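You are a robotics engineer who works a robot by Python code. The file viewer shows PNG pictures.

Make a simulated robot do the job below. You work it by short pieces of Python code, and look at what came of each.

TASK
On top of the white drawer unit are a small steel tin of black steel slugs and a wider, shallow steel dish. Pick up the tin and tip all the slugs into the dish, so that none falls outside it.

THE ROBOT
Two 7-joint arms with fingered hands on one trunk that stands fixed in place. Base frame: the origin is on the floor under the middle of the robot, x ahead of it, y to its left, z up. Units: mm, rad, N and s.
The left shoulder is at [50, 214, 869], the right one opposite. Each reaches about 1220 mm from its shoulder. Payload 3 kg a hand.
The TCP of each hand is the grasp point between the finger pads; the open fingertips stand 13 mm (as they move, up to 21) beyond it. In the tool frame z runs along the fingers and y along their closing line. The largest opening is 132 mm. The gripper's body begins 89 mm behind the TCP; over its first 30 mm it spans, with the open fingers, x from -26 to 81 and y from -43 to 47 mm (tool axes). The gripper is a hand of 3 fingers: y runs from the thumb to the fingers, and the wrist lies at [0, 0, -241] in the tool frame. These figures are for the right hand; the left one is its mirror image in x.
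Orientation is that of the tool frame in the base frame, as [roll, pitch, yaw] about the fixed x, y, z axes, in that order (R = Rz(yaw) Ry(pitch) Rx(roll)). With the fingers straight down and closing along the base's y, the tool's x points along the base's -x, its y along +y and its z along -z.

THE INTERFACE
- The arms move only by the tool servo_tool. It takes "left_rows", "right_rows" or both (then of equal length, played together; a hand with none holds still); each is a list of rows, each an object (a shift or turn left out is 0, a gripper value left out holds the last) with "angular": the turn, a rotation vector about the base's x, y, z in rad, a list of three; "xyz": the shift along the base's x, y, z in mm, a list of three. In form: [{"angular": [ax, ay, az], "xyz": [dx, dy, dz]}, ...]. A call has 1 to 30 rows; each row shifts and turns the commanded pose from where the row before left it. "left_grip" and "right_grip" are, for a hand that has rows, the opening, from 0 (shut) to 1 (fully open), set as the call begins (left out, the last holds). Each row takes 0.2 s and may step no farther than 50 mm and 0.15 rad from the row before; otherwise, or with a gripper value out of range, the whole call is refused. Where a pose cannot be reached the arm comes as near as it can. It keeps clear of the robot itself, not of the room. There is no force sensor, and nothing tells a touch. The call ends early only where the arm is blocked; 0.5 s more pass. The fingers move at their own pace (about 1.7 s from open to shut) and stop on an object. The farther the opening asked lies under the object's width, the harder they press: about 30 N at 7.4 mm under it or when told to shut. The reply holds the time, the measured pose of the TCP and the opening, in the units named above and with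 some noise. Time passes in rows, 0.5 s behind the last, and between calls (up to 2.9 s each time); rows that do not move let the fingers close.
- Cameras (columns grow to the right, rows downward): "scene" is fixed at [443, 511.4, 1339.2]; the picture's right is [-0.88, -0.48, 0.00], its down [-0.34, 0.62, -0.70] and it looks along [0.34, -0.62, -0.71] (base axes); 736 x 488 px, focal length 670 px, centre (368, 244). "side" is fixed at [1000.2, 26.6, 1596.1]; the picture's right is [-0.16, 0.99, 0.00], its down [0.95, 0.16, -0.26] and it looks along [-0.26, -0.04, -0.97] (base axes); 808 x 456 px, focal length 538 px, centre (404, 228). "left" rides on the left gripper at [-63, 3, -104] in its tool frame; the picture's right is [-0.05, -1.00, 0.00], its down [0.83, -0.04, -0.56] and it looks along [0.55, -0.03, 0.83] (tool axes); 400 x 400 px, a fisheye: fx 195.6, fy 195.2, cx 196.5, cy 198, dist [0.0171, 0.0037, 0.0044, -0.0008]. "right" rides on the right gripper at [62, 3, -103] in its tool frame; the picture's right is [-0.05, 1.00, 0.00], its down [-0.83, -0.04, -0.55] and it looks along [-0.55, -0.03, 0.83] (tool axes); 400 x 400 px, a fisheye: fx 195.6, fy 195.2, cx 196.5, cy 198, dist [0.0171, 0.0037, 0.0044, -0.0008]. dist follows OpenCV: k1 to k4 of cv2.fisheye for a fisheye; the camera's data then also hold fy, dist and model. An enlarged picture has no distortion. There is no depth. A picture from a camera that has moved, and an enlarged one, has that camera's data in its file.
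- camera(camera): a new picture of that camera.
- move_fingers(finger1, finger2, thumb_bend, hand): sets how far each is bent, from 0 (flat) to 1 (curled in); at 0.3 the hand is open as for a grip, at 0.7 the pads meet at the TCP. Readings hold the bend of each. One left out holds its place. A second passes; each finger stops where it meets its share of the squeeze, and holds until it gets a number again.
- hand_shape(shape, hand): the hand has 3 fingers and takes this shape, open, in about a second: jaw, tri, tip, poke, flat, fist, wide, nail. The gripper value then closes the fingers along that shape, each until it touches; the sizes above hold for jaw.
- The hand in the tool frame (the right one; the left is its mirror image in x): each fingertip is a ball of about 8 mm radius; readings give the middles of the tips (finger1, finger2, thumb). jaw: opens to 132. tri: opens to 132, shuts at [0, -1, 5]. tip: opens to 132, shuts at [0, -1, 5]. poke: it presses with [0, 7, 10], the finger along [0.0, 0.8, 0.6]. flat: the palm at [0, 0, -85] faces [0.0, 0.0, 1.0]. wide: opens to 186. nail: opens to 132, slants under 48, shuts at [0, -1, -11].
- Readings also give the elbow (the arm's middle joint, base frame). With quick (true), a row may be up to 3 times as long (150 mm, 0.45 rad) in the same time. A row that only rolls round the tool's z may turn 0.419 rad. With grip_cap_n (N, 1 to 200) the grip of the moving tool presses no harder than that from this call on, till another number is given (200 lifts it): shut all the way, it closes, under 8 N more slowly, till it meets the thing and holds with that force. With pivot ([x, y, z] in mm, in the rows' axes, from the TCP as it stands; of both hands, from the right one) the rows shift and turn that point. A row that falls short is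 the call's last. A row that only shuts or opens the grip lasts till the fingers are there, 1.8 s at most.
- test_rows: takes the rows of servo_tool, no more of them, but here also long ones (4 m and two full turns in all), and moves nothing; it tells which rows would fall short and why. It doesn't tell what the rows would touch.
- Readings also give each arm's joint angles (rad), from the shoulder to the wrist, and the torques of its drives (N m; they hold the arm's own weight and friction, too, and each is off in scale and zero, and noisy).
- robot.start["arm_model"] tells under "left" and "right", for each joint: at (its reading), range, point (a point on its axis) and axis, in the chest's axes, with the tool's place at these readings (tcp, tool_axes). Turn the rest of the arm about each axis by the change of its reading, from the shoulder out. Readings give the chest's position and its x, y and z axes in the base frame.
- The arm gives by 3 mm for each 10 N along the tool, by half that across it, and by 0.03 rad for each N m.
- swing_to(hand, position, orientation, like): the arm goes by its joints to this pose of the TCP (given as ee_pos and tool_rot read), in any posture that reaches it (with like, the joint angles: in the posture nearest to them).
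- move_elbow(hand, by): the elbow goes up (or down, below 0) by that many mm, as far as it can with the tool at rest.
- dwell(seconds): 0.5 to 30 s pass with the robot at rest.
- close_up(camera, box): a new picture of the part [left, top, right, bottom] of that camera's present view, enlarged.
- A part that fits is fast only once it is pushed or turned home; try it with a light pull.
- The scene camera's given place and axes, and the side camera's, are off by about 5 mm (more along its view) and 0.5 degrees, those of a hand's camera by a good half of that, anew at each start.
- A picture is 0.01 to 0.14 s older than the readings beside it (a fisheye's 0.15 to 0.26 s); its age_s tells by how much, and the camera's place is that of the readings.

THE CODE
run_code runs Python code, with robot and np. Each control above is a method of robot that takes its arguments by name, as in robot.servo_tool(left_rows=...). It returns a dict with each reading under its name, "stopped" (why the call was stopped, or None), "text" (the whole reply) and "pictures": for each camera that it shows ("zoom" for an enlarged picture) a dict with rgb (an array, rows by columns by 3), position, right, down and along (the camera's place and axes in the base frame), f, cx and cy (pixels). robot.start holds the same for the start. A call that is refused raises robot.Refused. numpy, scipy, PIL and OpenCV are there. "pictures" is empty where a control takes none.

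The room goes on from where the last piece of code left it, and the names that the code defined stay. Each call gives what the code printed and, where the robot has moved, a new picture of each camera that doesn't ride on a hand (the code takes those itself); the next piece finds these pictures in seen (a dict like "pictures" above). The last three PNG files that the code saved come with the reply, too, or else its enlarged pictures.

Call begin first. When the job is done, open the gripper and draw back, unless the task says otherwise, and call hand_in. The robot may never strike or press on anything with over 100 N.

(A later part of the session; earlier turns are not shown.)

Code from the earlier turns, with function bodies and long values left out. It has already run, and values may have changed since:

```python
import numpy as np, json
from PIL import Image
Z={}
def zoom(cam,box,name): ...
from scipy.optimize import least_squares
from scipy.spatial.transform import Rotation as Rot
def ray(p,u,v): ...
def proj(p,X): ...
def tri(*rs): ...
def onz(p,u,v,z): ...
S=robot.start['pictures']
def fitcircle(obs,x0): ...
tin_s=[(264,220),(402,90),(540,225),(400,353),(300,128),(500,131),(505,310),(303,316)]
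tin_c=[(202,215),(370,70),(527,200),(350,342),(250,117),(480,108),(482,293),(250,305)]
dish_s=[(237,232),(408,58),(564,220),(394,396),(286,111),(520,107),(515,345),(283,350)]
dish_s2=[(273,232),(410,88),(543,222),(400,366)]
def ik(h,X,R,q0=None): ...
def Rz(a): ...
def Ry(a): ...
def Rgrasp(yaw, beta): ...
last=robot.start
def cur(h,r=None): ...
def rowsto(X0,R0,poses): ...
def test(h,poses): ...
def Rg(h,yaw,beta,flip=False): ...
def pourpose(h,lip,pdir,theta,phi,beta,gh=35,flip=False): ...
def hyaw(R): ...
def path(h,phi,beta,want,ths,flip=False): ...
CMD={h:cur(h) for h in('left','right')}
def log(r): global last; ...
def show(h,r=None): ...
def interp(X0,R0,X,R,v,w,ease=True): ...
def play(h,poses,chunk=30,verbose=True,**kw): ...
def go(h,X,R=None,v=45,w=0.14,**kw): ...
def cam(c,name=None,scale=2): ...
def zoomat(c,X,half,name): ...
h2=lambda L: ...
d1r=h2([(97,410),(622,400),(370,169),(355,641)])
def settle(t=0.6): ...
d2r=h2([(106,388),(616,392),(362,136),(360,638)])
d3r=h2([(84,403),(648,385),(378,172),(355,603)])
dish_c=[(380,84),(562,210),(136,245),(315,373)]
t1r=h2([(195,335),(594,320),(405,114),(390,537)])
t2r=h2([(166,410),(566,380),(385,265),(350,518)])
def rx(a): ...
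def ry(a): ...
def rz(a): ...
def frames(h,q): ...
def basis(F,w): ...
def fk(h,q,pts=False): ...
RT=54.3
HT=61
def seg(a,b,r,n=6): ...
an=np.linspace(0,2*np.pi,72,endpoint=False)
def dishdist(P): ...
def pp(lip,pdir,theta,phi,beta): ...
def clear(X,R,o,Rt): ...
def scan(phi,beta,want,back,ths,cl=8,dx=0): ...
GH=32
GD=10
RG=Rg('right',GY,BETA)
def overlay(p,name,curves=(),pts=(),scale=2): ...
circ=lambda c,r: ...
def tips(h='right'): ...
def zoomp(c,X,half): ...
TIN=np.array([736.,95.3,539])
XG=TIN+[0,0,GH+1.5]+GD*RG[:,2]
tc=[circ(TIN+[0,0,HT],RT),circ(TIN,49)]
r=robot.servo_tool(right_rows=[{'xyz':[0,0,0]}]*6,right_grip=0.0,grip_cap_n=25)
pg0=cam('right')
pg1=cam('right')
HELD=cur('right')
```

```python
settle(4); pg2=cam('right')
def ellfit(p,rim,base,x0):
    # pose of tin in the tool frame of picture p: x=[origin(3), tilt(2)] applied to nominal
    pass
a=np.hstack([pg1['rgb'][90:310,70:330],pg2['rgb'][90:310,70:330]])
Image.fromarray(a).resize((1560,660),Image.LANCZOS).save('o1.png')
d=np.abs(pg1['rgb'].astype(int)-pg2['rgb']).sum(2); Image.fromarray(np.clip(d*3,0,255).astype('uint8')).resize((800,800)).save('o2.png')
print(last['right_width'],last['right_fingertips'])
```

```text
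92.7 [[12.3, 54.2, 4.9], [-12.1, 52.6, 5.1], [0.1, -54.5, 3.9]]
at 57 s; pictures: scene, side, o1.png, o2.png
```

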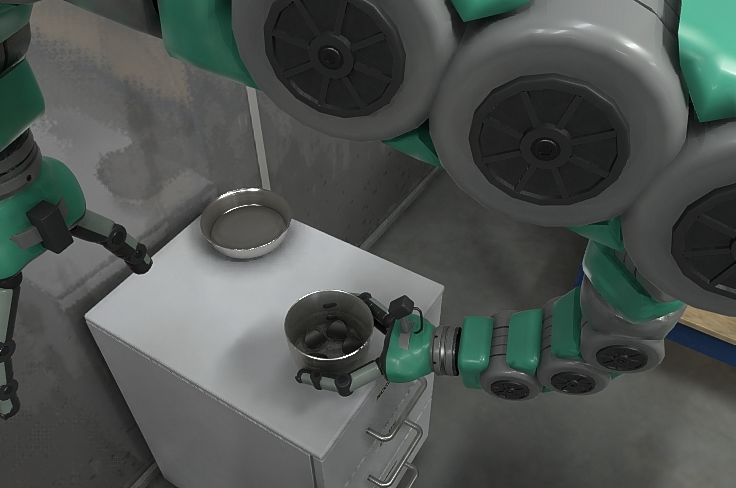

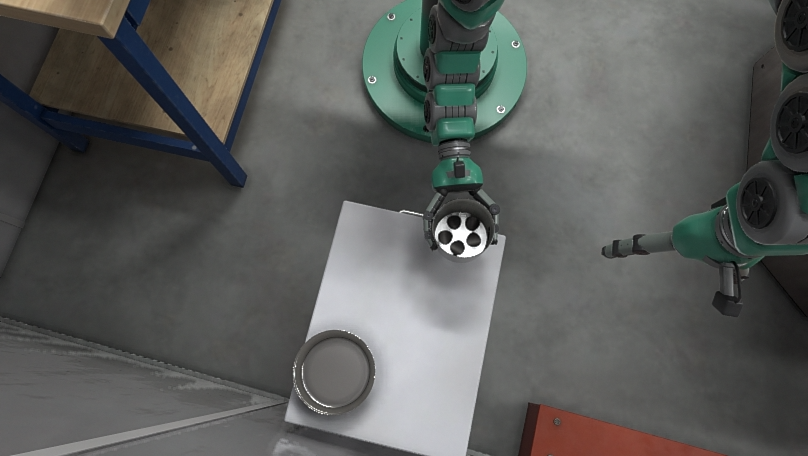

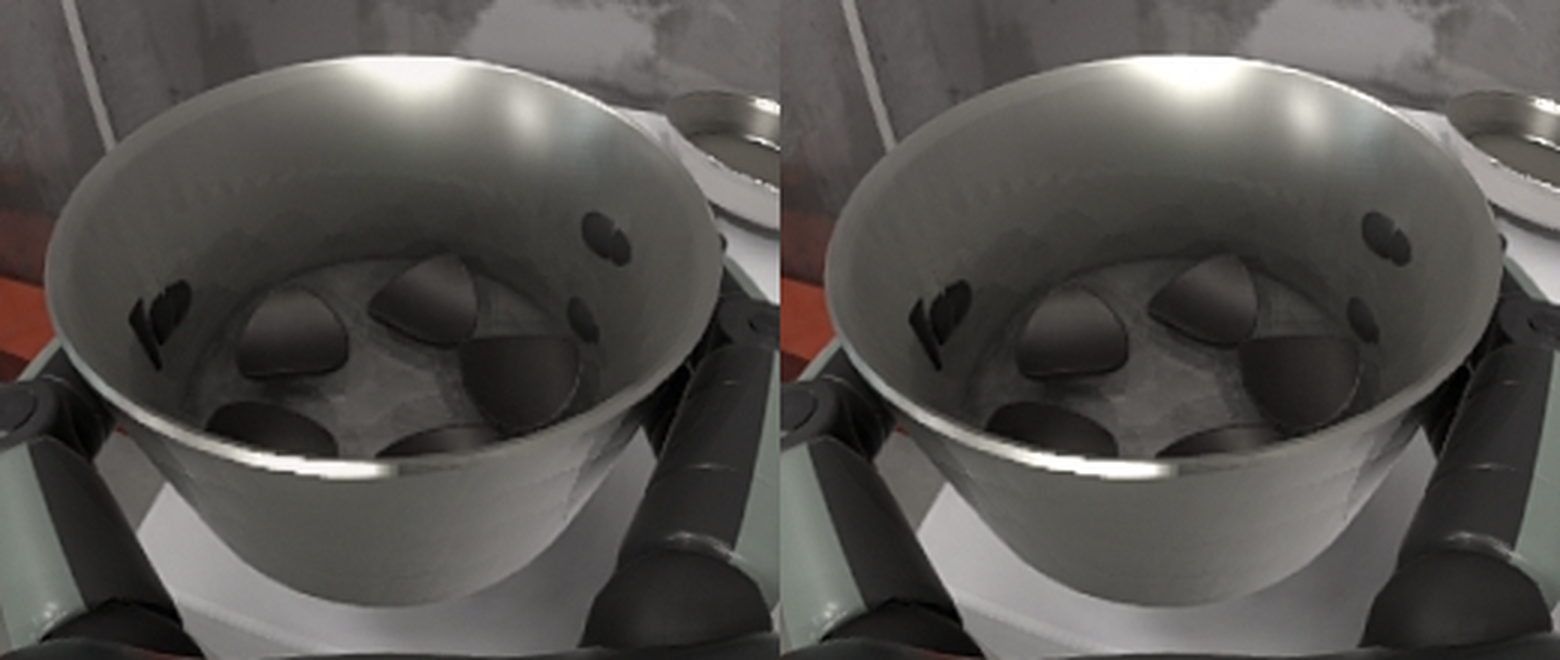

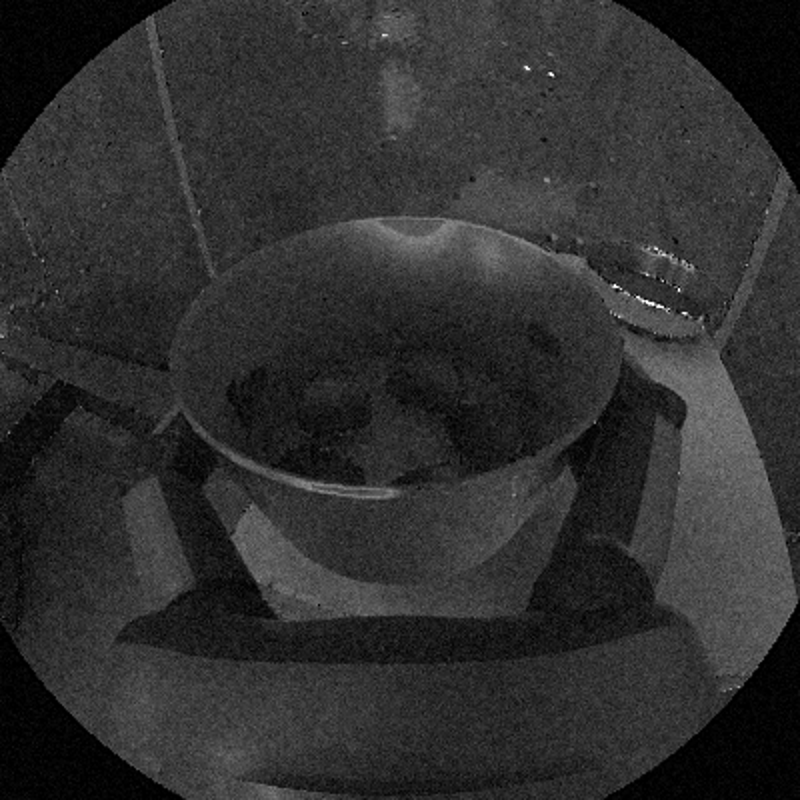

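```python
def corr(p,c):
    q=dict(p); M=np.c_[p['right'],p['down'],p['along']]; q['position']=p['position']+M@c[:3]
    M2=M@Rot.from_rotvec(c[3:6]/1000).as_matrix(); q['right'],q['down'],q['along']=M2.T; return q
OPEN=np.array([[12,74,5],[-12,74,5],[0,-75,4.]])
def tp(X,R,T=OPEN): return np.array(X)+np.array(T)@R.T
Ls=tp(*cur('left',robot.start),robot.start['left_fingertips']); Rs=tp(*cur('right',robot.start),robot.start['right_fingertips'])
Tf1=tp([999.5,-90,729],Rg('right',5,35)); Tsh=tp([859.5,-110.3,760],Rg('right',5,20),[[12.1,61.8,4.8],[-12,61.7,5.2],[-.2,-63.2,3.7]])
Th=tp(*HELD,[[12.3,54.2,4.9],[-12.1,52.6,5.1],[.1,-54.5,3.9]]); Tr2=tp([610.7,38.4,668.9],Rg('right',20,20))
known=[('side',Z['f1'],Tf1[0],(198,359)),('side',Z['f1'],Tf1[2],(562,372)),('side',Z['shjaw'],Tsh[0],(199,372)),('side',Z['shjaw'],Tsh[2],(559,397)),
('side',Z['s_hand'],Ls[2],(166,291)),('side',Z['s_hand2'],Rs[1],(684,399)),('side',Z['s_hand2'],Rs[0],(696,357)),
('scene',Z['c_dish'],Tf1[2],(158,73)),('scene',Z['c_hand'],Ls[2],(370,255)),('scene',Z['c_hand'],Ls[0],(182,427)),('scene',Z['c_hand'],Ls[1],(215,443)),('scene',Z['held_c'],Th[2],(260,344)),
('right',Z['r2'],Tr2[0],(300,166.5)),('right',Z['r2'],Tr2[2],(97,190)),('right',Z['r2'],Tr2[1],(295,194))]
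cor=[('side',S['side'],0,(344.5,200.5)),('scene',S['scene'],0,(444,286.5)),('side',S['side'],1,(506,235)),('side',Z['s_tin'],1,(626,197)),('scene',S['scene'],1,(321,459)),
('right',Z['t1'],1,(62,176)),('right',Z['t2'],1,(32,283.5)),('scene',S['scene'],2,(84.5,317)),('right',Z['t2'],2,(247,14)),
('right',Z['d1'],3,(306,96)),('right',Z['d2'],3,(289.5,65.5)),('right',Z['d3'],3,(312,108)),('side',Z['s_dish'],3,(202,421))]
dishobs=[('right',Z['d1'],d1r),('right',Z['d2'],d2r),('right',Z['d3'],d3r),('side',Z['s_dish'],dish_s[:4]),('scene',Z['c_dish'],dish_c)]
tinobs=[('right',Z['t1'],t1r),('right',Z['t2'],t2r),('side',Z['s_tin'],tin_s[:4]),('scene',Z['c_tin'],tin_c[:4]),('right',pg0,h2([(173,360),(612,355),(400,219),(380,483)]))]
s3=lambda L:[((u+.5)/3-.5+70,(v+.5)/3-.5+90) for u,v in L]
heldobs=[('right',pg1,s3([(44,280),(722,262),(410,55),(360,478),(170,120),(620,110),(170,437),(620,412)])),('side',Z['held_s'],[(272,262),(405,142),(532,262),(400,388)]),('scene',Z['held_c'],[(201,190),(338,81),(474,185),(335,296)])]
heldbase=[('right',pg1,s3([(400,607),(290,580),(510,575)])),('side',Z['held_s'],[(395,409)])]
tinbase=[('right',Z['t2'],h2([(370,650),(280,627),(470,622)])),('scene',Z['c_tin'],[(365,425),(300,411),(450,402)]),('side',Z['s_tin'],[(390,373)])]
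def circres(p,pts,c,n,r):
    out=[]
    for u,v in pts:
        o,d=ray(p,u,v); t=((c-o)@n)/(d@n); w=o+d*t-c; e=np.linalg.norm(w)-r
        tang=np.cross(n,w/np.linalg.norm(w)); nn=np.cross(tang,d); nn/=np.linalg.norm(nn); out.append(e*abs(nn@w)/np.linalg.norm(w))
    return out
zz=np.array([0,0,1.])
def unpack(x): return dict(side=x[0:6],scene=x[6:12],right=x[12:18]),x[18],x[19:27].reshape(4,2),x[27:31],x[31:36],x[36:41]
def res(x,parts=False):
    C,zt,K,D,T,H=unpack(x); r={}
    def pr(c,p,X,uv): o,d=ray(corr(p,C[c]),*uv); return np.cross(X-o,d)
    r['known']=np.concatenate([pr(*k) for k in known])/1.3
    r['cor']=np.concatenate([pr(c,p,np.r_[K[i],zt],uv) for c,p,i,uv in cor])/1.8
    r['dish']=np.concatenate([circres(corr(p,C[c]),pts,D[:3],zz,D[3]) for c,p,pts in dishobs])
    r['tin']=np.concatenate([circres(corr(p,C[c]),pts,T[:3],zz,T[3]) for c,p,pts in tinobs]+[circres(corr(p,C[c]),pts,np.r_[T[:2],zt+1],zz,T[4]) for c,p,pts in tinbase])
    n=np.array([H[3],H[4],100]); n/=np.linalg.norm(n)
    r['held']=np.concatenate([circres(corr(p,C[c]),pts,H[:3],n,T[3]) for c,p,pts in heldobs]+[circres(corr(p,C[c]),pts,H[:3]-n*(T[2]-zt-1),n,T[4]) for c,p,pts in heldbase])
    r['prior']=x[:18]/np.array([4,4,8,7,7,7]*2+[2.5,2.5,5,4,4,4])
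    return r if parts else np.concatenate(list(r.values()))
x0=np.r_[np.zeros(18),539,677,-150,695,187,1121,163,1115,-170,1014,-96,582,75,737,95,600,54,49,733,95,680,0,0]
sol=least_squares(res,x0,loss='soft_l1'); C,zt,K,D,T,H=unpack(sol.x)
for k,v in C.items(): print(k,v.round(1))
print('top',zt.round(1),K.round(1).tolist(),'\ndish',D.round(1),'tin',T.round(1),'held',H.round(1))
for k,v in res(sol.x,True).items(): print(k,np.sqrt((v**2).mean()).round(2),np.abs(v).max().round(1))
print(np.sqrt(np.diag(np.linalg.inv(sol.jac.T@sol.jac)))[18:].round(1))
```

```text
side [ 5.  -4.6 -0.8  3.5 -1.7 -4.3]
scene [ 3.7 -0.4 -1.4 -1.7 -5.9 10.9]
right [  2.    1.  -10.6  -3.2   0.1   5.9]
top 544.4 [[674.1, -149.1], [692.8, 187.8], [1130.0, 161.9], [1113.4, -174.9]] 
dish [1009.7  -95.8  589.8   74.4] tin [735.5  92.9 607.5  54.5  48.5] held [731.8  90.7 689.1  -2.   -0.2]
known 0.68 1.5
cor 0.79 4.1
dish 1.78 5.7
tin 0.6 1.5
held 0.47 0.9
prior 0.94 2.1
[1.7 1.7 1.9 1.4 1.4 3.2 2.  1.8 1.5 1.  0.9 1.6 0.4 0.9 0.8 1.2 0.3 0.7 0.8 0.8 1.1 1.1 1.5]
at 57 s; pictures: none, as the robot has not moved
```

```python
print(res(sol.x,True)['dish'].reshape(-1,4).round(1))
dc=[circ(D[:3],D[3]),circ([D[0],D[1],zt],66)]
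overlay(corr(zoomp('scene',D[:3],55),C['scene']),'o1',dc,scale=1)
overlay(corr(zoomp('side',D[:3],55),C['side']),'o2',dc,scale=1)
ims=[]
for n in('d1','d2','d3'):
    overlay(corr(Z[n],C['right']),'tmp',dc,scale=2); ims.append(np.array(Image.open('tmp.png'))[100:700,60:680])
import os; os.remove('tmp.png')
Image.fromarray(np.hstack(ims)).save('o3.png')
```

```text
[[ 1.3 -1.6  5.7 -4.6]
 [-0.3 -0.1 -0.8  0.3]
 [-1.   1.2 -0.5 -0.1]
 [ 0.  -0.1  0.4  0.4]
 [-0.1  1.1 -0.4  0.2]]
at 57 s; pictures: o1.png, o2.png, o3.png
```

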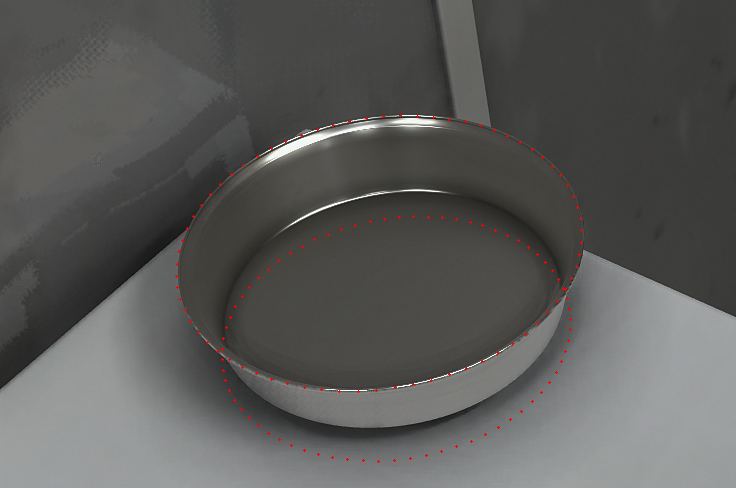

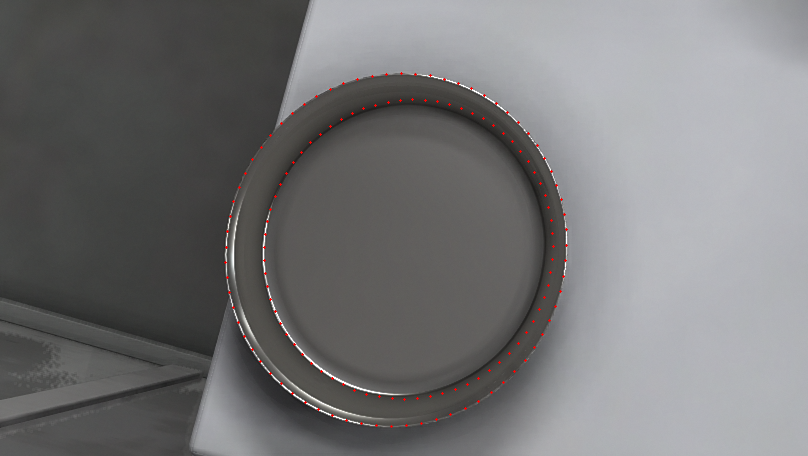

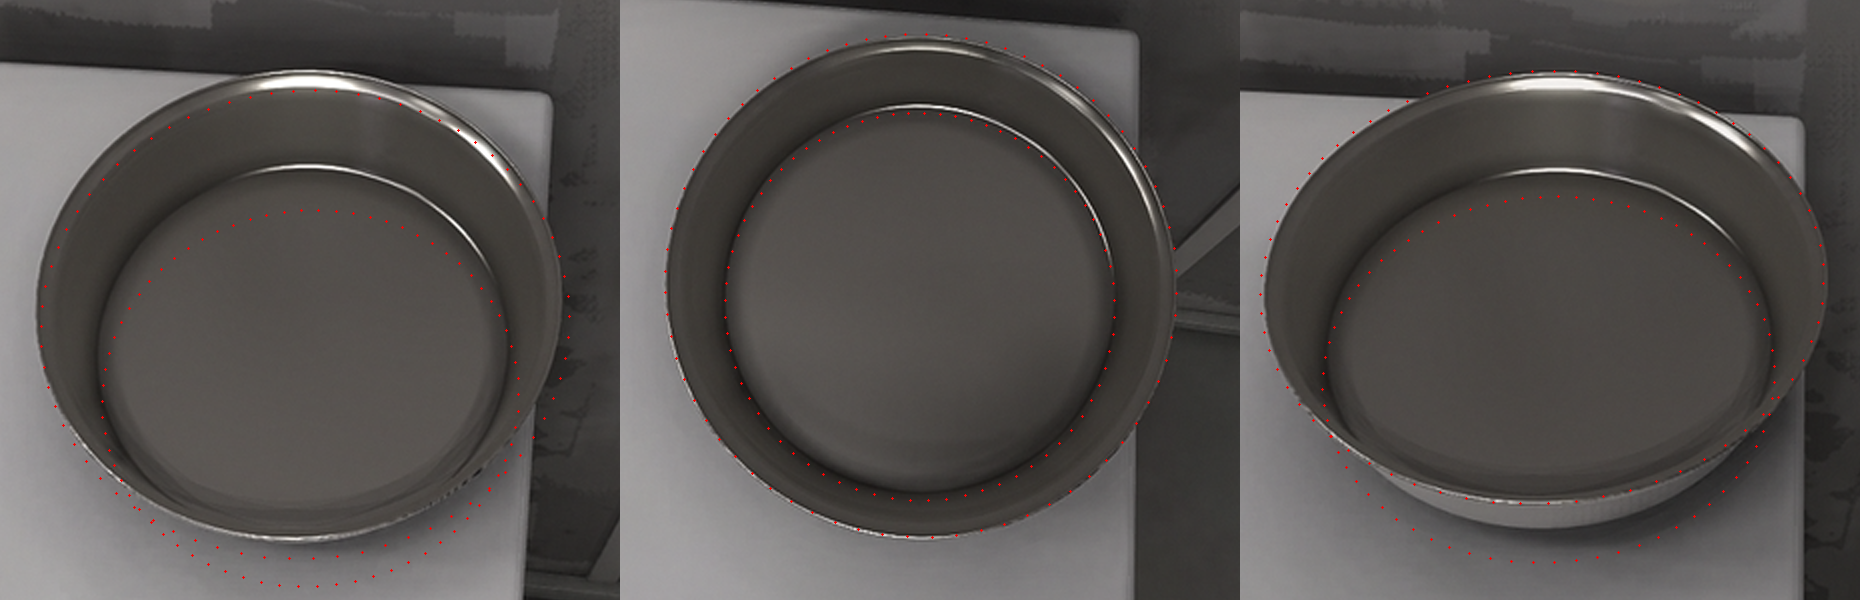

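```python
dishobs=dishobs[1:]; cor=[c for c in cor if c[1] is not Z['d1']]
sol=least_squares(res,sol.x,loss='soft_l1'); C,zt,K,D,T,H=unpack(sol.x)
print('top',zt.round(1),'dish',D.round(1),'tin',T.round(1),'held',H.round(1))
fl=[(corr(Z['d2'],C['right']),h2([(166,397),(555,394),(358,206),(360,592)])),(corr(Z['d3'],C['right']),h2([(147,455),(593,445),(375,270)])),(corr(Z['s_dish'],C['side']),dish_s2),(corr(Z['c_dish'],C['scene']),[(385,162),(185,305),(538,255)])]
s=least_squares(lambda x:np.concatenate([circres(p,pts,x[:3],zz,x[3]) for p,pts in fl]),[1010,-96,555,64]); print('floor edge',s.x.round(1),np.abs(s.fun).max())
DISH=np.array([D[0],D[1],zt]); DH=D[2]-zt; DR=D[3]; RT=T[3]; HT=T[2]-zt
# tin frame in tool frame (nominal: origin bottom centre, z axis, x along the hand's level heading)
XH=np.array([745.5,96.7,648.8]); n=np.array([H[3],H[4],100]); n/=np.linalg.norm(n)
ex=RG[:,2]-n*(n@RG[:,2]); ex/=np.linalg.norm(ex); RTN=RG.T@np.c_[ex,np.cross(n,ex),n]; OTN=RG.T@(H[:3]-n*HT-XH)
print('tin bottom in tool',OTN.round(1),RTN.round(3))
TS=np.vstack([np.c_[(48.5+6*t)*np.cos(an),(48.5+6*t)*np.sin(an),0*an+HT*t] for t in np.linspace(0,1,9)])
HS=[]
for x,s_ in((0,-1),(12,1),(-12,1)):
    HS+=seg((x,s_*33,-88),(x,s_*62,-47),12)+seg((x,s_*62,-47),(x,s_*60,-18),11,5)+seg((x,s_*60,-18),(x,s_*54,5),10,5)
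for x in(-14,14):
    for y in(-32,0,34): HS+=seg((x,y,-98),(x,y,-130),15,3)
HS+=[(70,3,-110,22),(-55,0,-105,25),(0,0,-160,40),(0,0,-200,58),(0,0,-241,68)]; HS=np.array(HS)
def dishdist(P):
    r=np.hypot(P[:,0]-DISH[0],P[:,1]-DISH[1]); z=P[:,2]-DISH[2]
    a=np.array([65.,12]); d=np.array([DR-65,DH-12]); t=np.clip(((r-a[0])*d[0]+(z-12)*d[1])/(d@d),0,1)
    return np.minimum(np.hypot(r-a[0]-t*d[0],z-12-t*d[1]),z-np.where(r<66,12,0))
def pp(lip,pdir,theta,phi,beta=None):
    Rt=Rz(pdir)@Ry(theta); o=lip-Rt@np.array([RT,0,HT]); R=Rt@Rz(phi)@RTN.T
    return o-R@OTN,R,o,Rt
for phi,want,back in((-62,5,12),(-55,5,12),(-55,5,20)):
    print(phi,want,back); scan(phi,0,want,back,(30,60,80,90,100,110,120,130,140),cl=7)
```

```text
top 545.3 dish [1009.2  -95.9  589.7   74.6] tin [734.9  93.  608.2  54.6  48.6] held [731.3  90.8 689.7  -2.1  -0.1]
floor edge [1009.1  -96.3  560.    63.2] 0.892521328316809
tin bottom in tool [-24.2   2.3  -9.5] [[ 0.211 -0.004  0.978]
 [-0.001 -1.    -0.004]
 [ 0.978  0.    -0.211]]
-62 5 12
   30 pdir 76 liph 96 [20.  9.] [1004. -169.  629.] [-0.01  0.55 -0.01  0.21 -0.1  -0.17  1.13] 0.0
   60 pdir 92 liph 76 [12.  7.] [1023. -166.  640.] [-0.07  0.55  0.02  0.17 -0.27 -0.08  0.73] 0.0
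   80 pdir 103 liph 60 [ 8. 11.] [1035. -152.  643.] [-0.12  0.56  0.05  0.14 -0.33 -0.06  0.39] 0.0
   90 pdir 109 liph 54 [ 8. 16.] [1037. -143.  645.] [-0.15  0.57  0.06  0.14 -0.24 -0.07  0.12] 0.0
   100 pdir 113 liph 46 [ 7. 19.] [1038. -132.  644.] [-0.16  0.57  0.05  0.14 -0.13 -0.1  -0.17] 0.0
   110 pdir 117 liph 40 [ 7. 23.] [1036. -122.  643.] [-0.15  0.58  0.04  0.15 -0.03 -0.13 -0.43] 0.0
   120 pdir 121 liph 36 [ 8. 24.] [1032. -111.  642.] [-0.14  0.59  0.02  0.16  0.02 -0.18 -0.65] 0.0
   130 pdir 123 liph 32 [ 8. 20.] [1027. -101.  639.] [-0.15  0.6   0.01  0.16  0.05 -0.22 -0.83] 0.0
   140 pdir 124 liph 28 [ 8. 16.] [1021.  -92.  634.] [-0.16  0.62  0.01  0.15  0.07 -0.26 -1.  ] 0.0
-55 5 12
   30 pdir 70 liph 96 [19.  9.] [ 994. -166.  628.] [-0.02  0.53 -0.01  0.22 -0.09 -0.15  1.16] 0.0
   60 pdir 88 liph 76 [12.  7.] [1017. -166.  639.] [ 0.03  0.54 -0.04  0.15 -0.42 -0.02  0.9 ] 0.0
   80 pdir 103 liph 60 [ 8. 11.] [1033. -152.  642.] [ 0.1   0.57 -0.1   0.11 -0.45  0.02  0.51] 0.0
   90 pdir 110 liph 52 [ 7. 14.] [1037. -142.  642.] [-0.01  0.57 -0.04  0.11 -0.55  0.    0.4 ] 0.0
   100 pdir 116 liph 46 [ 8. 19.] [1038. -132.  642.] [-0.19  0.57  0.07  0.12 -0.54 -0.03  0.19] 0.0
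   110 pdir 121 liph 36 [ 7. 20.] [1037. -121.  637.] [-0.28  0.58  0.12  0.12 -0.32 -0.07 -0.19] 0.0
   120 pdir 125 liph 30 [ 7. 18.] [1032. -111.  634.] [-0.23  0.58  0.08  0.14 -0.07 -0.12 -0.61] 0.0
   130 pdir 128 liph 28 [ 9. 16.] [1027. -101.  634.] [-0.18  0.59  0.03  0.16  0.04 -0.18 -0.86] 0.0
   140 pdir 130 liph 24 [ 7. 12.] [1020.  -92.  629.] [-0.17  0.61  0.02  0.16  0.07 -0.23 -1.04] 0.0
-55 5 20
   30 pdir 70 liph 98 [18.  8.] [ 992. -174.  630.] [-0.    0.53 -0.01  0.23 -0.11 -0.15  1.17] 0.0
   60 pdir 88 liph 78 [10.  8.] [1017. -174.  641.] [ 0.06  0.54 -0.06  0.16 -0.46 -0.02  0.94] 0.0
   80 pdir 103 liph 68 [ 8. 19.] [1035. -160.  650.] [ 0.14  0.56 -0.12  0.11 -0.4   0.03  0.45] 0.0
   90 pdir 110 liph 62 [ 8. 23.] [1040. -150.  652.] [ 0.04  0.56 -0.07  0.11 -0.47  0.01  0.32] 0.0
   100 pdir 116 liph 54 [ 8. 24.] [1042. -139.  650.] [-0.13  0.57  0.04  0.12 -0.5  -0.03  0.15] 0.0
   110 pdir 121 liph 46 [ 8. 25.] [1041. -128.  647.] [-0.24  0.58  0.1   0.13 -0.32 -0.07 -0.2 ] 0.0
   120 pdir 125 liph 36 [ 8. 24.] [1037. -117.  640.] [-0.21  0.58  0.07  0.14 -0.09 -0.12 -0.59] 0.0
   130 pdir 128 liph 28 [ 8. 16.] [1032. -107.  634.] [-0.17  0.59  0.03  0.15  0.02 -0.17 -0.85] 0.0
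   140 pdir 130 liph 26 [ 8. 14.] [1025.  -99.  631.] [-0.16  0.61  0.02  0.15  0.06 -0.22 -1.03] 0.0
at 57 s; pictures: none, as the robot has not moved
```

```python
WANT=5; BACK=12; PHI=-62
from scipy.interpolate import PchipInterpolator
LH=PchipInterpolator([0,30,60,80,90,100,110,120,130,140,150],[130,106,80,62,55,48,42,39,39,41,45])
def pose(th,dz=0,dxy=(0,0),full=False):
    X,R,o,Rt=pp(np.zeros(3),0,th,PHI); pdir=WANT-hyaw(R)
    lip=DISH+[dxy[0],dxy[1],float(LH(th))+dz]-BACK*Rz(pdir)[:,0]
    P=pp(lip,pdir,th,PHI); return P if full else P[:2]
for th in range(0,151,10):
    P=pose(th,full=True); print(th,P[0].round(0),np.round(clear(*P)),'xmax',round(max((P[2]+TS@P[3].T)[:,0].max(),((P[0]+HS[:,:3]@P[1].T)[:,0]+HS[:,3]).max())))
X1,R1=pose(0,dz=15)
way=interp(*CMD['right'],X1,R1,40,0.14)
print(test('right',[(X1,R1)]+[pose(t) for t in range(0,151,6)])['text'].split('\n')[0])
go('right',CMD['right'][0]+[0,0,15],v=15)
go('right',X1,R1,v=22); settle()
cam('right','o1');
```

```text
0 [ 997. -154.  634.] [32. 23.] xmax 1038
10 [ 997. -160.  635.] [38. 22.] xmax 1040
20 [ 999. -165.  637.] [34. 20.] xmax 1044
30 [1004. -169.  639.] [29. 18.] xmax 1049
40 [1009. -170.  641.] [24. 15.] xmax 1055
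50 [1016. -170.  643.] [19. 13.] xmax 1060
60 [1023. -166.  644.] [15. 11.] xmax 1066
70 [1030. -160.  645.] [12. 11.] xmax 1072
80 [1035. -152.  645.] [ 9. 13.] xmax 1076
90 [1037. -143.  646.] [ 9. 17.] xmax 1079
100 [1038. -132.  646.] [ 9. 21.] xmax 1079
110 [1036. -122.  645.] [ 9. 25.] xmax 1077
120 [1032. -111.  645.] [11. 27.] xmax 1073
130 [1027. -101.  646.] [14. 27.] xmax 1067
140 [1021.  -92.  647.] [19. 29.] xmax 1060
150 [1015.  -83.  649.] [19. 27.] xmax 1053
every row is in reach
right t 57.6 pos [745.1  97.  664. ] err [-0.4 -0.8 -1.6] [ 0.001 -0.001 -0.003] w 92.7 q [-0.278, 0.457, -0.342, 0.461, 0.653, -0.464, 1.747] stopped None
right t 62.8 pos [ 995.3 -156.1  647.4] err [-2.1 -2.3 -1.8] [-0.001 -0.006 -0.002] w 92.7 q [0.208, 0.565, -0.182, 0.223, 0.101, -0.271, 1.473] stopped None
at 63 s; pictures: scene, side, o1.png
```

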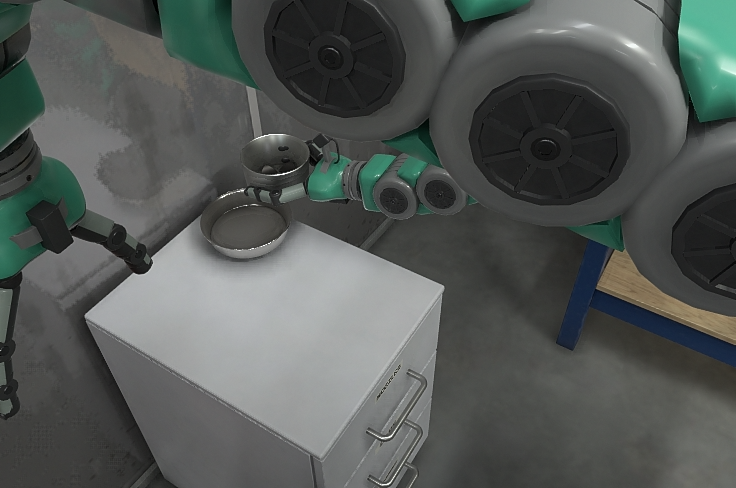

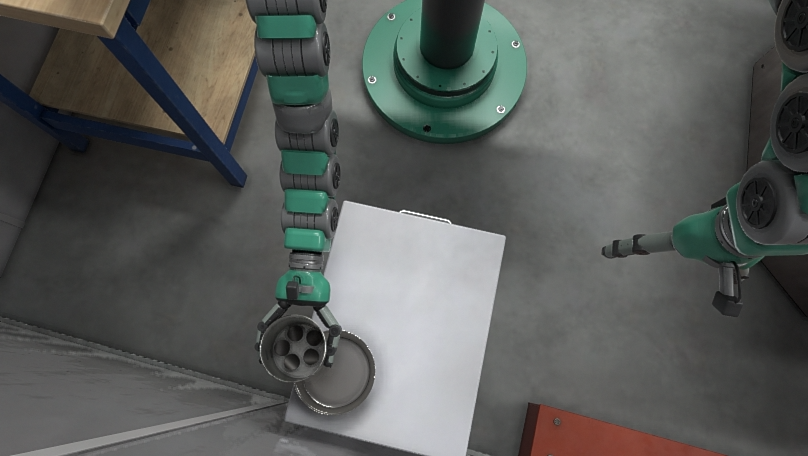

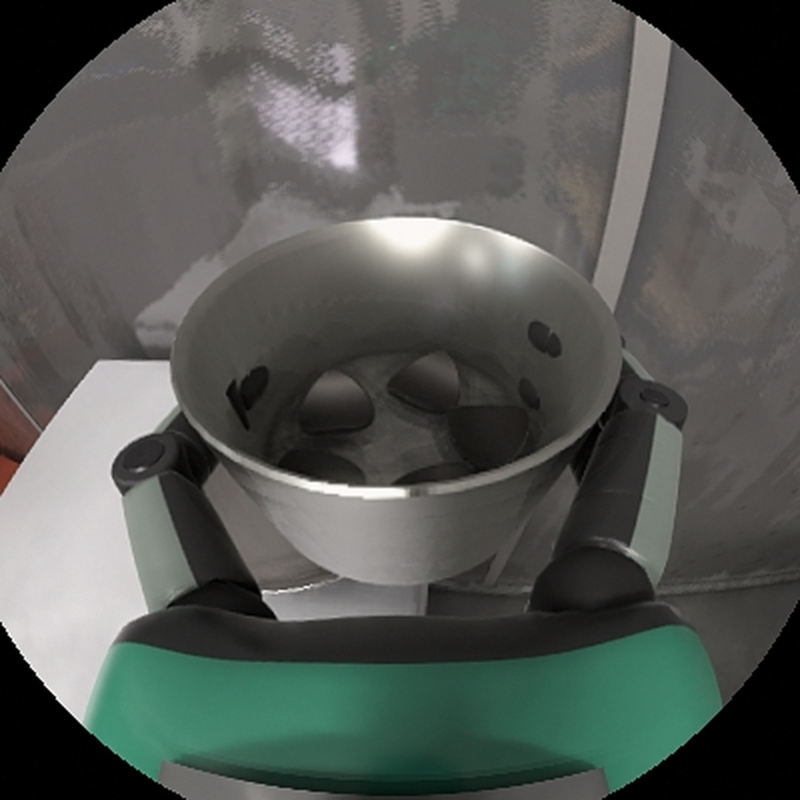

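```python
def tinpose():
    X,R=cur('right'); return X+R@OTN,R@RTN
def look():
    o,Rt=tinpose(); rim=o+circ([0,0,HT],RT)@Rt.T; base=o+circ([0,0,0],48.6)@Rt.T
    lip=rim[rim[:,2].argmin()]; X,R=cur('right')
    print('tilt',round(np.degrees(np.arccos(Rt[2,2])),1),'lip-dish',(lip-DISH).round(1),'clear',np.round(clear(X,R,o,Rt),1))
    cs=[rim[::2],base[::2],circ(D[:3],D[3])[::2]]
    overlay(corr(zoomp('scene',D[:3]+[0,-15,30],70),C['scene']),'o1',cs,scale=1)
    overlay(corr(zoomp('side',D[:3]+[0,-15,30],60),C['side']),'o2',cs,scale=1)
    cam('right','o3')
play('right',[pose(t,dz=15-11*min(1,t/40),dxy=(1.5,1.5)) for t in np.arange(2,60.1,2)]); settle(); look()
```

```text
right t 70.0 pos [1023.4 -164.7  647.4] err [-1.4 -0.1 -1.1] [ 0.001  0.001 -0.002] w 92.6 q [-0.019, 0.543, -0.012, 0.171, -0.18, -0.072, 0.642] stopped None
tilt 59.9 lip-dish [  2.2 -11.   82.5] clear [17.8 13.4]
at 71 s; pictures: scene, side, o1.png, o2.png, o3.png
```

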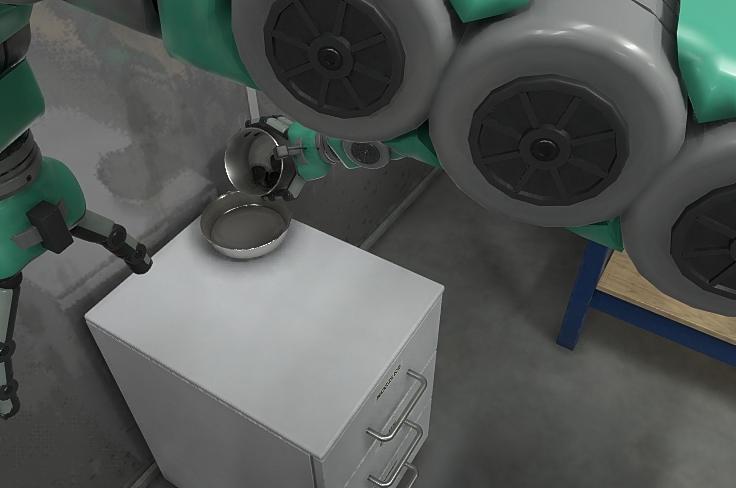

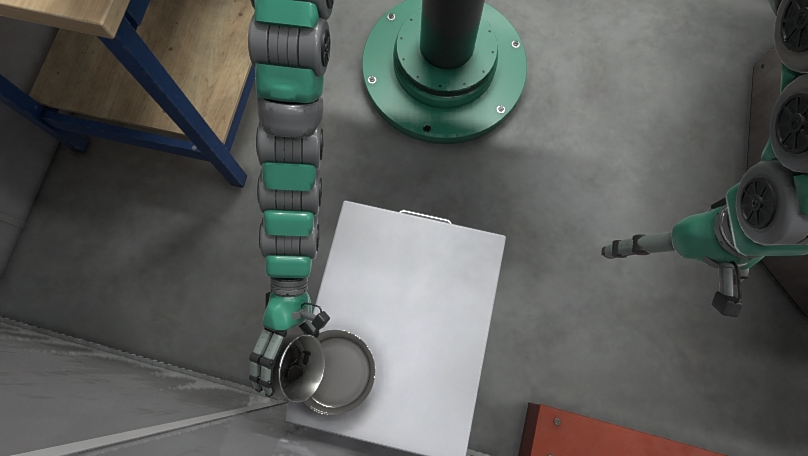

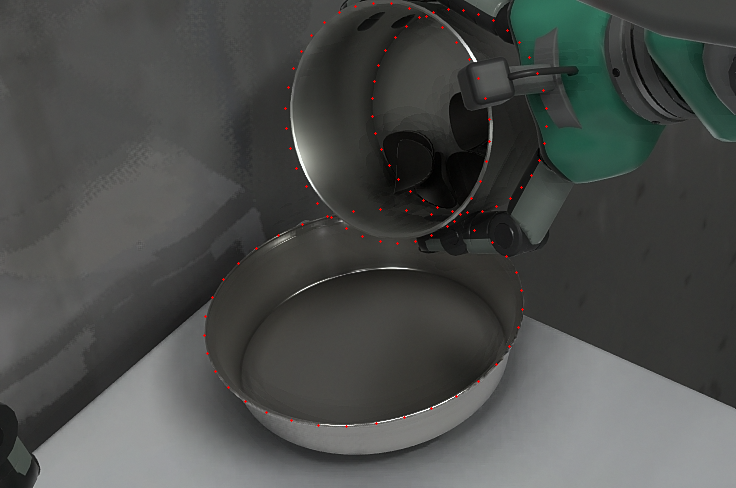

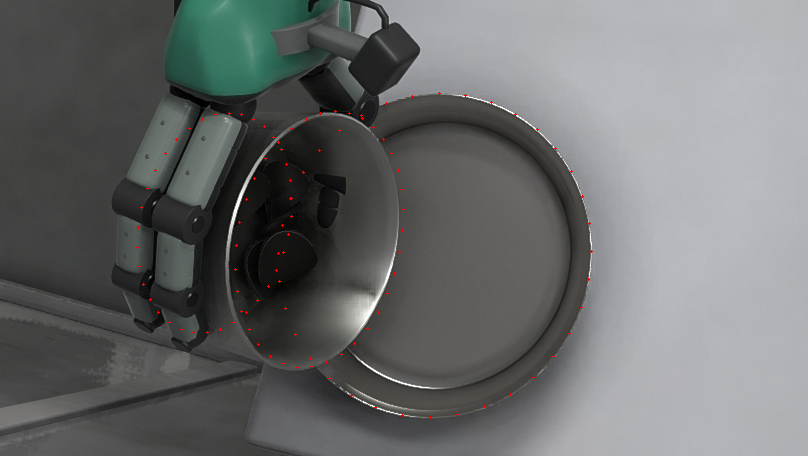

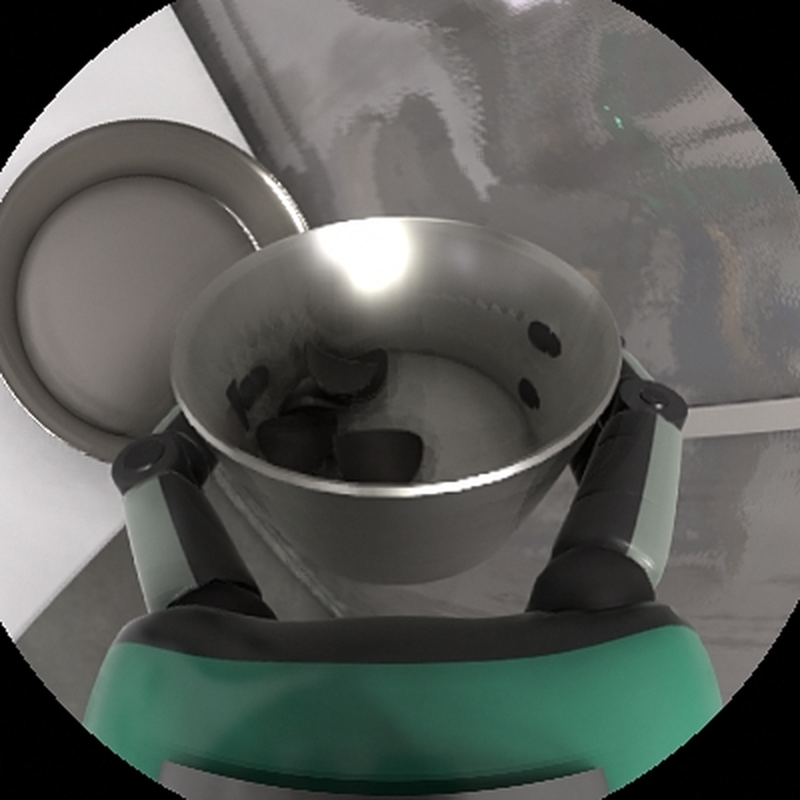

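```python
play('right',[pose(t,dz=4-3*min(1,(t-60)/15),dxy=(1.5,1.5)) for t in np.arange(61,88.1,1.0)]); settle(); look()
```

```text
right t 76.6 pos [1037.4 -142.6  646.1] err [-1.2  0.4 -1. ] [ 0.  0. -0.] w 91.6 q [-0.199, 0.569, 0.093, 0.134, -0.38, -0.068, 0.293] stopped None
tilt 88.1 lip-dish [ 5.8 -9.2 56.2] clear [10.1 15.9]
at 77 s; pictures: scene, side, o1.png, o2.png, o3.png
```

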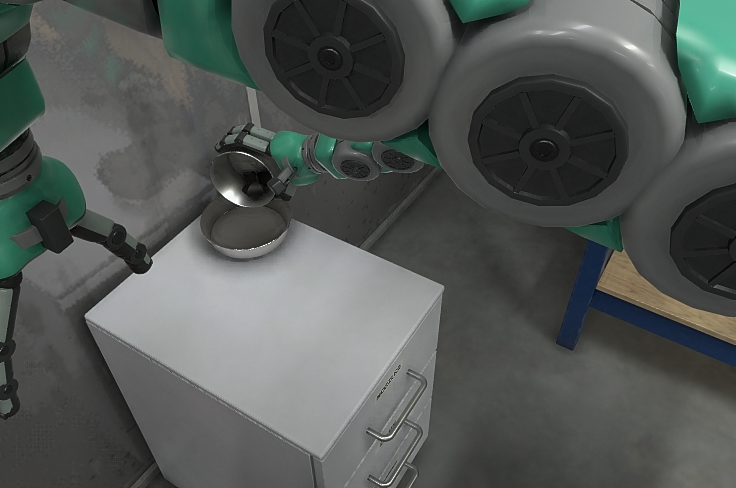

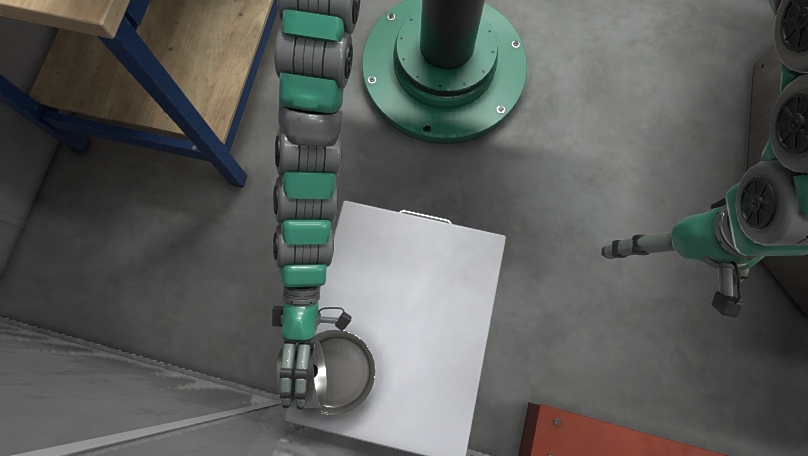

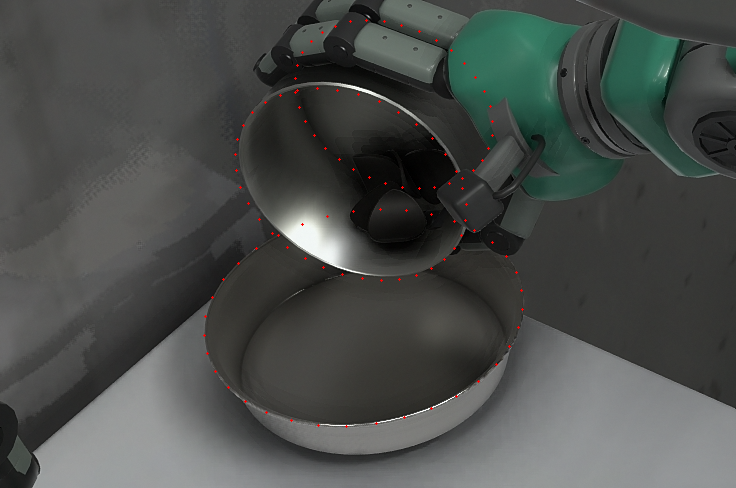

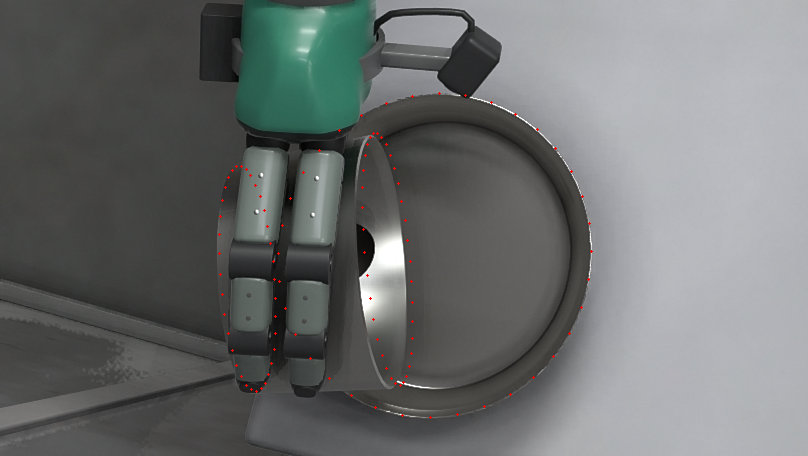

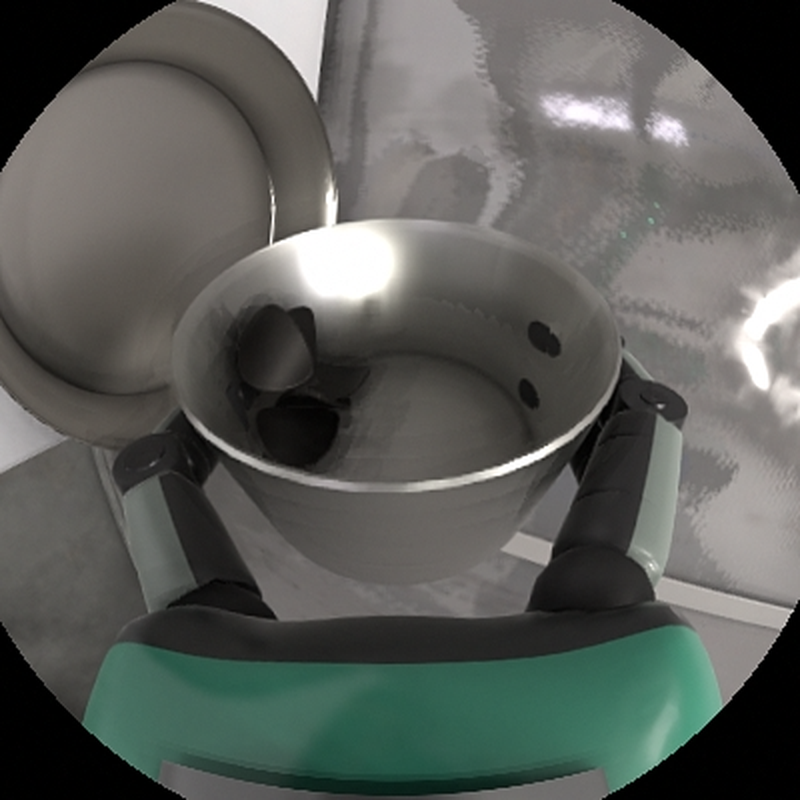

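```python
def pz(t): 
    k=min(1,(t-88)/8); return pose(t,dz=1-1.5*k,dxy=(1.5-2.5*k,1.5))
play('right',[pz(t) for t in np.linspace(88,105,29)[1:]]); settle(1); look()
```

```text
right t 83.4 pos [1036.5 -125.4  643.4] err [ 0.5 -0.  -1.1] [-0.001 -0.005  0.003] w 91.6 q [-0.412, 0.599, 0.216, 0.117, -0.435, -0.103, 0.08] stopped None
tilt 105.1 lip-dish [ 6.5 -8.7 42.9] clear [ 7.5 21.4]
at 84 s; pictures: scene, side, o1.png, o2.png, o3.png
```

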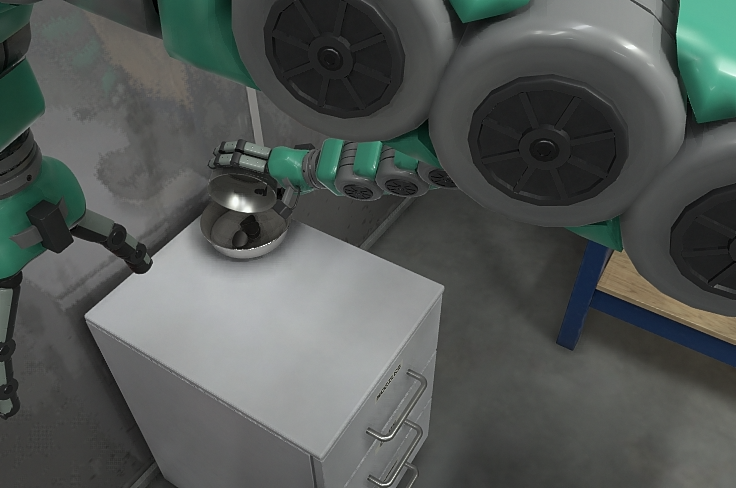

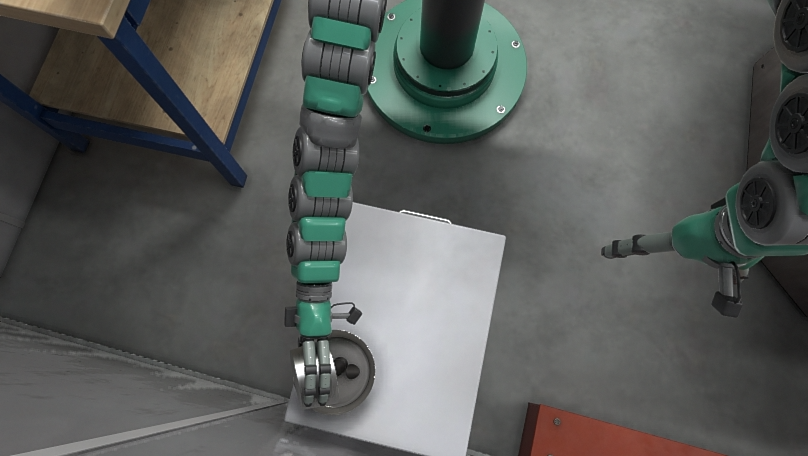

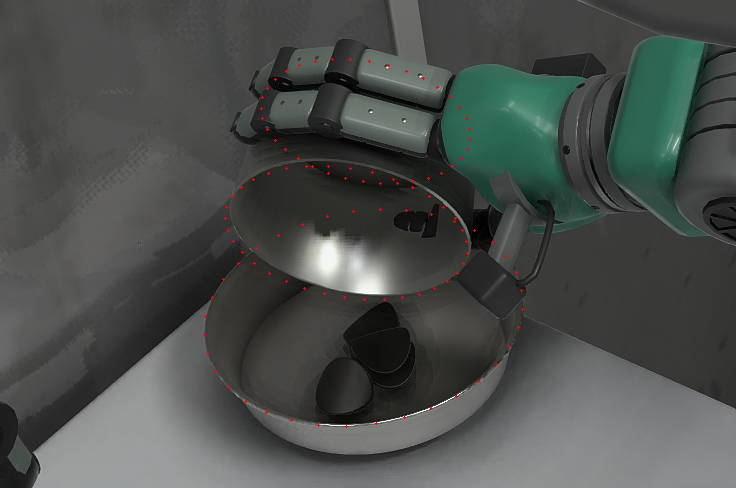

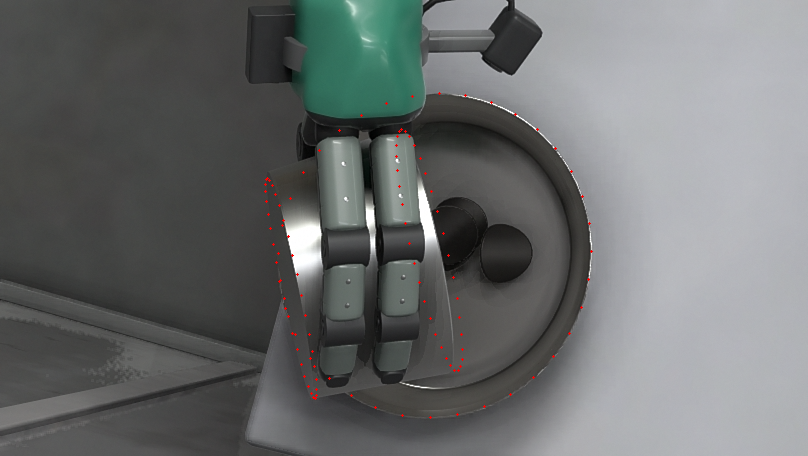

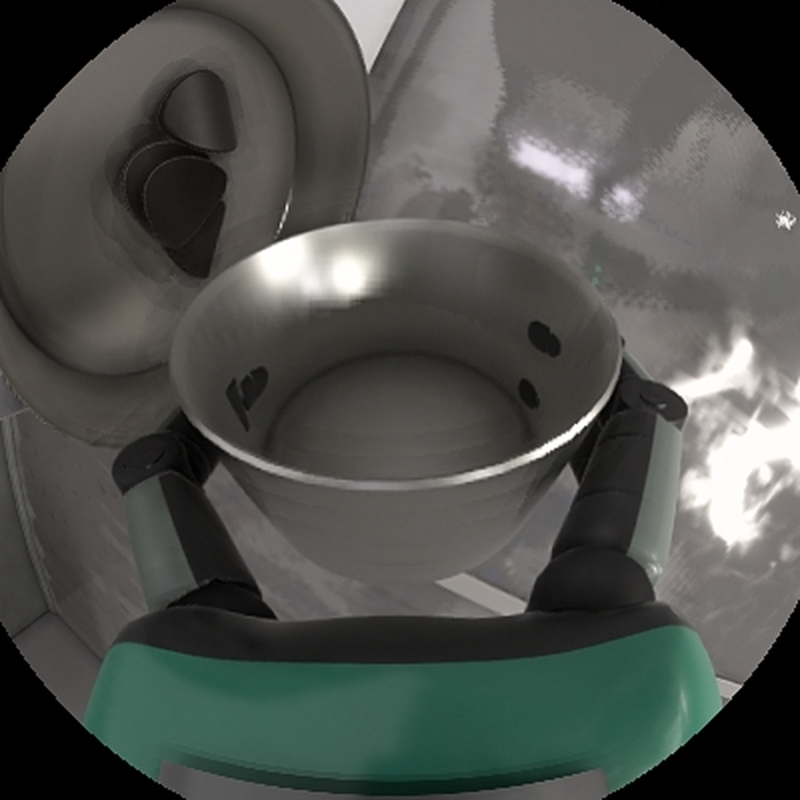

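```python
go('right',CMD['right'][0]+[0,0,30],v=6)
play('right',[pose(t,dz=30,dxy=(-1,1.5)) for t in np.linspace(105,60,19)[1:]]); settle(1)
def bright(p,name,g=0.5,scale=1):
    a=(255*(p['rgb']/255.)**g).astype('uint8'); im=Image.fromarray(a); im.resize((im.width*scale,im.height*scale),Image.LANCZOS).save(name+'.png')
SL=np.array([D[0]-3,D[1]+10,565])
bright(zoomp('scene',SL,30),'o1'); bright(zoomp('side',SL,28),'o2'); bright(cam('right'),'o3',0.7,2)
```

```text
right t 86.3 pos [1034.5 -126.5  672.4] err [-1.5 -1.1 -2.1] [-0.001 -0.005  0.003] w 91.6 q [-0.428, 0.569, 0.232, 0.141, -0.45, -0.108, 0.052] stopped None
right t 90.4 pos [1022.8 -165.4  673.3] err [ 0.5 -0.8 -1.2] [ 0.002  0.    -0.   ] w 91.5 q [-0.012, 0.518, -0.016, 0.19, -0.178, -0.073, 0.644] stopped None
at 91 s; pictures: scene, side, o1.png, o2.png, o3.png
```

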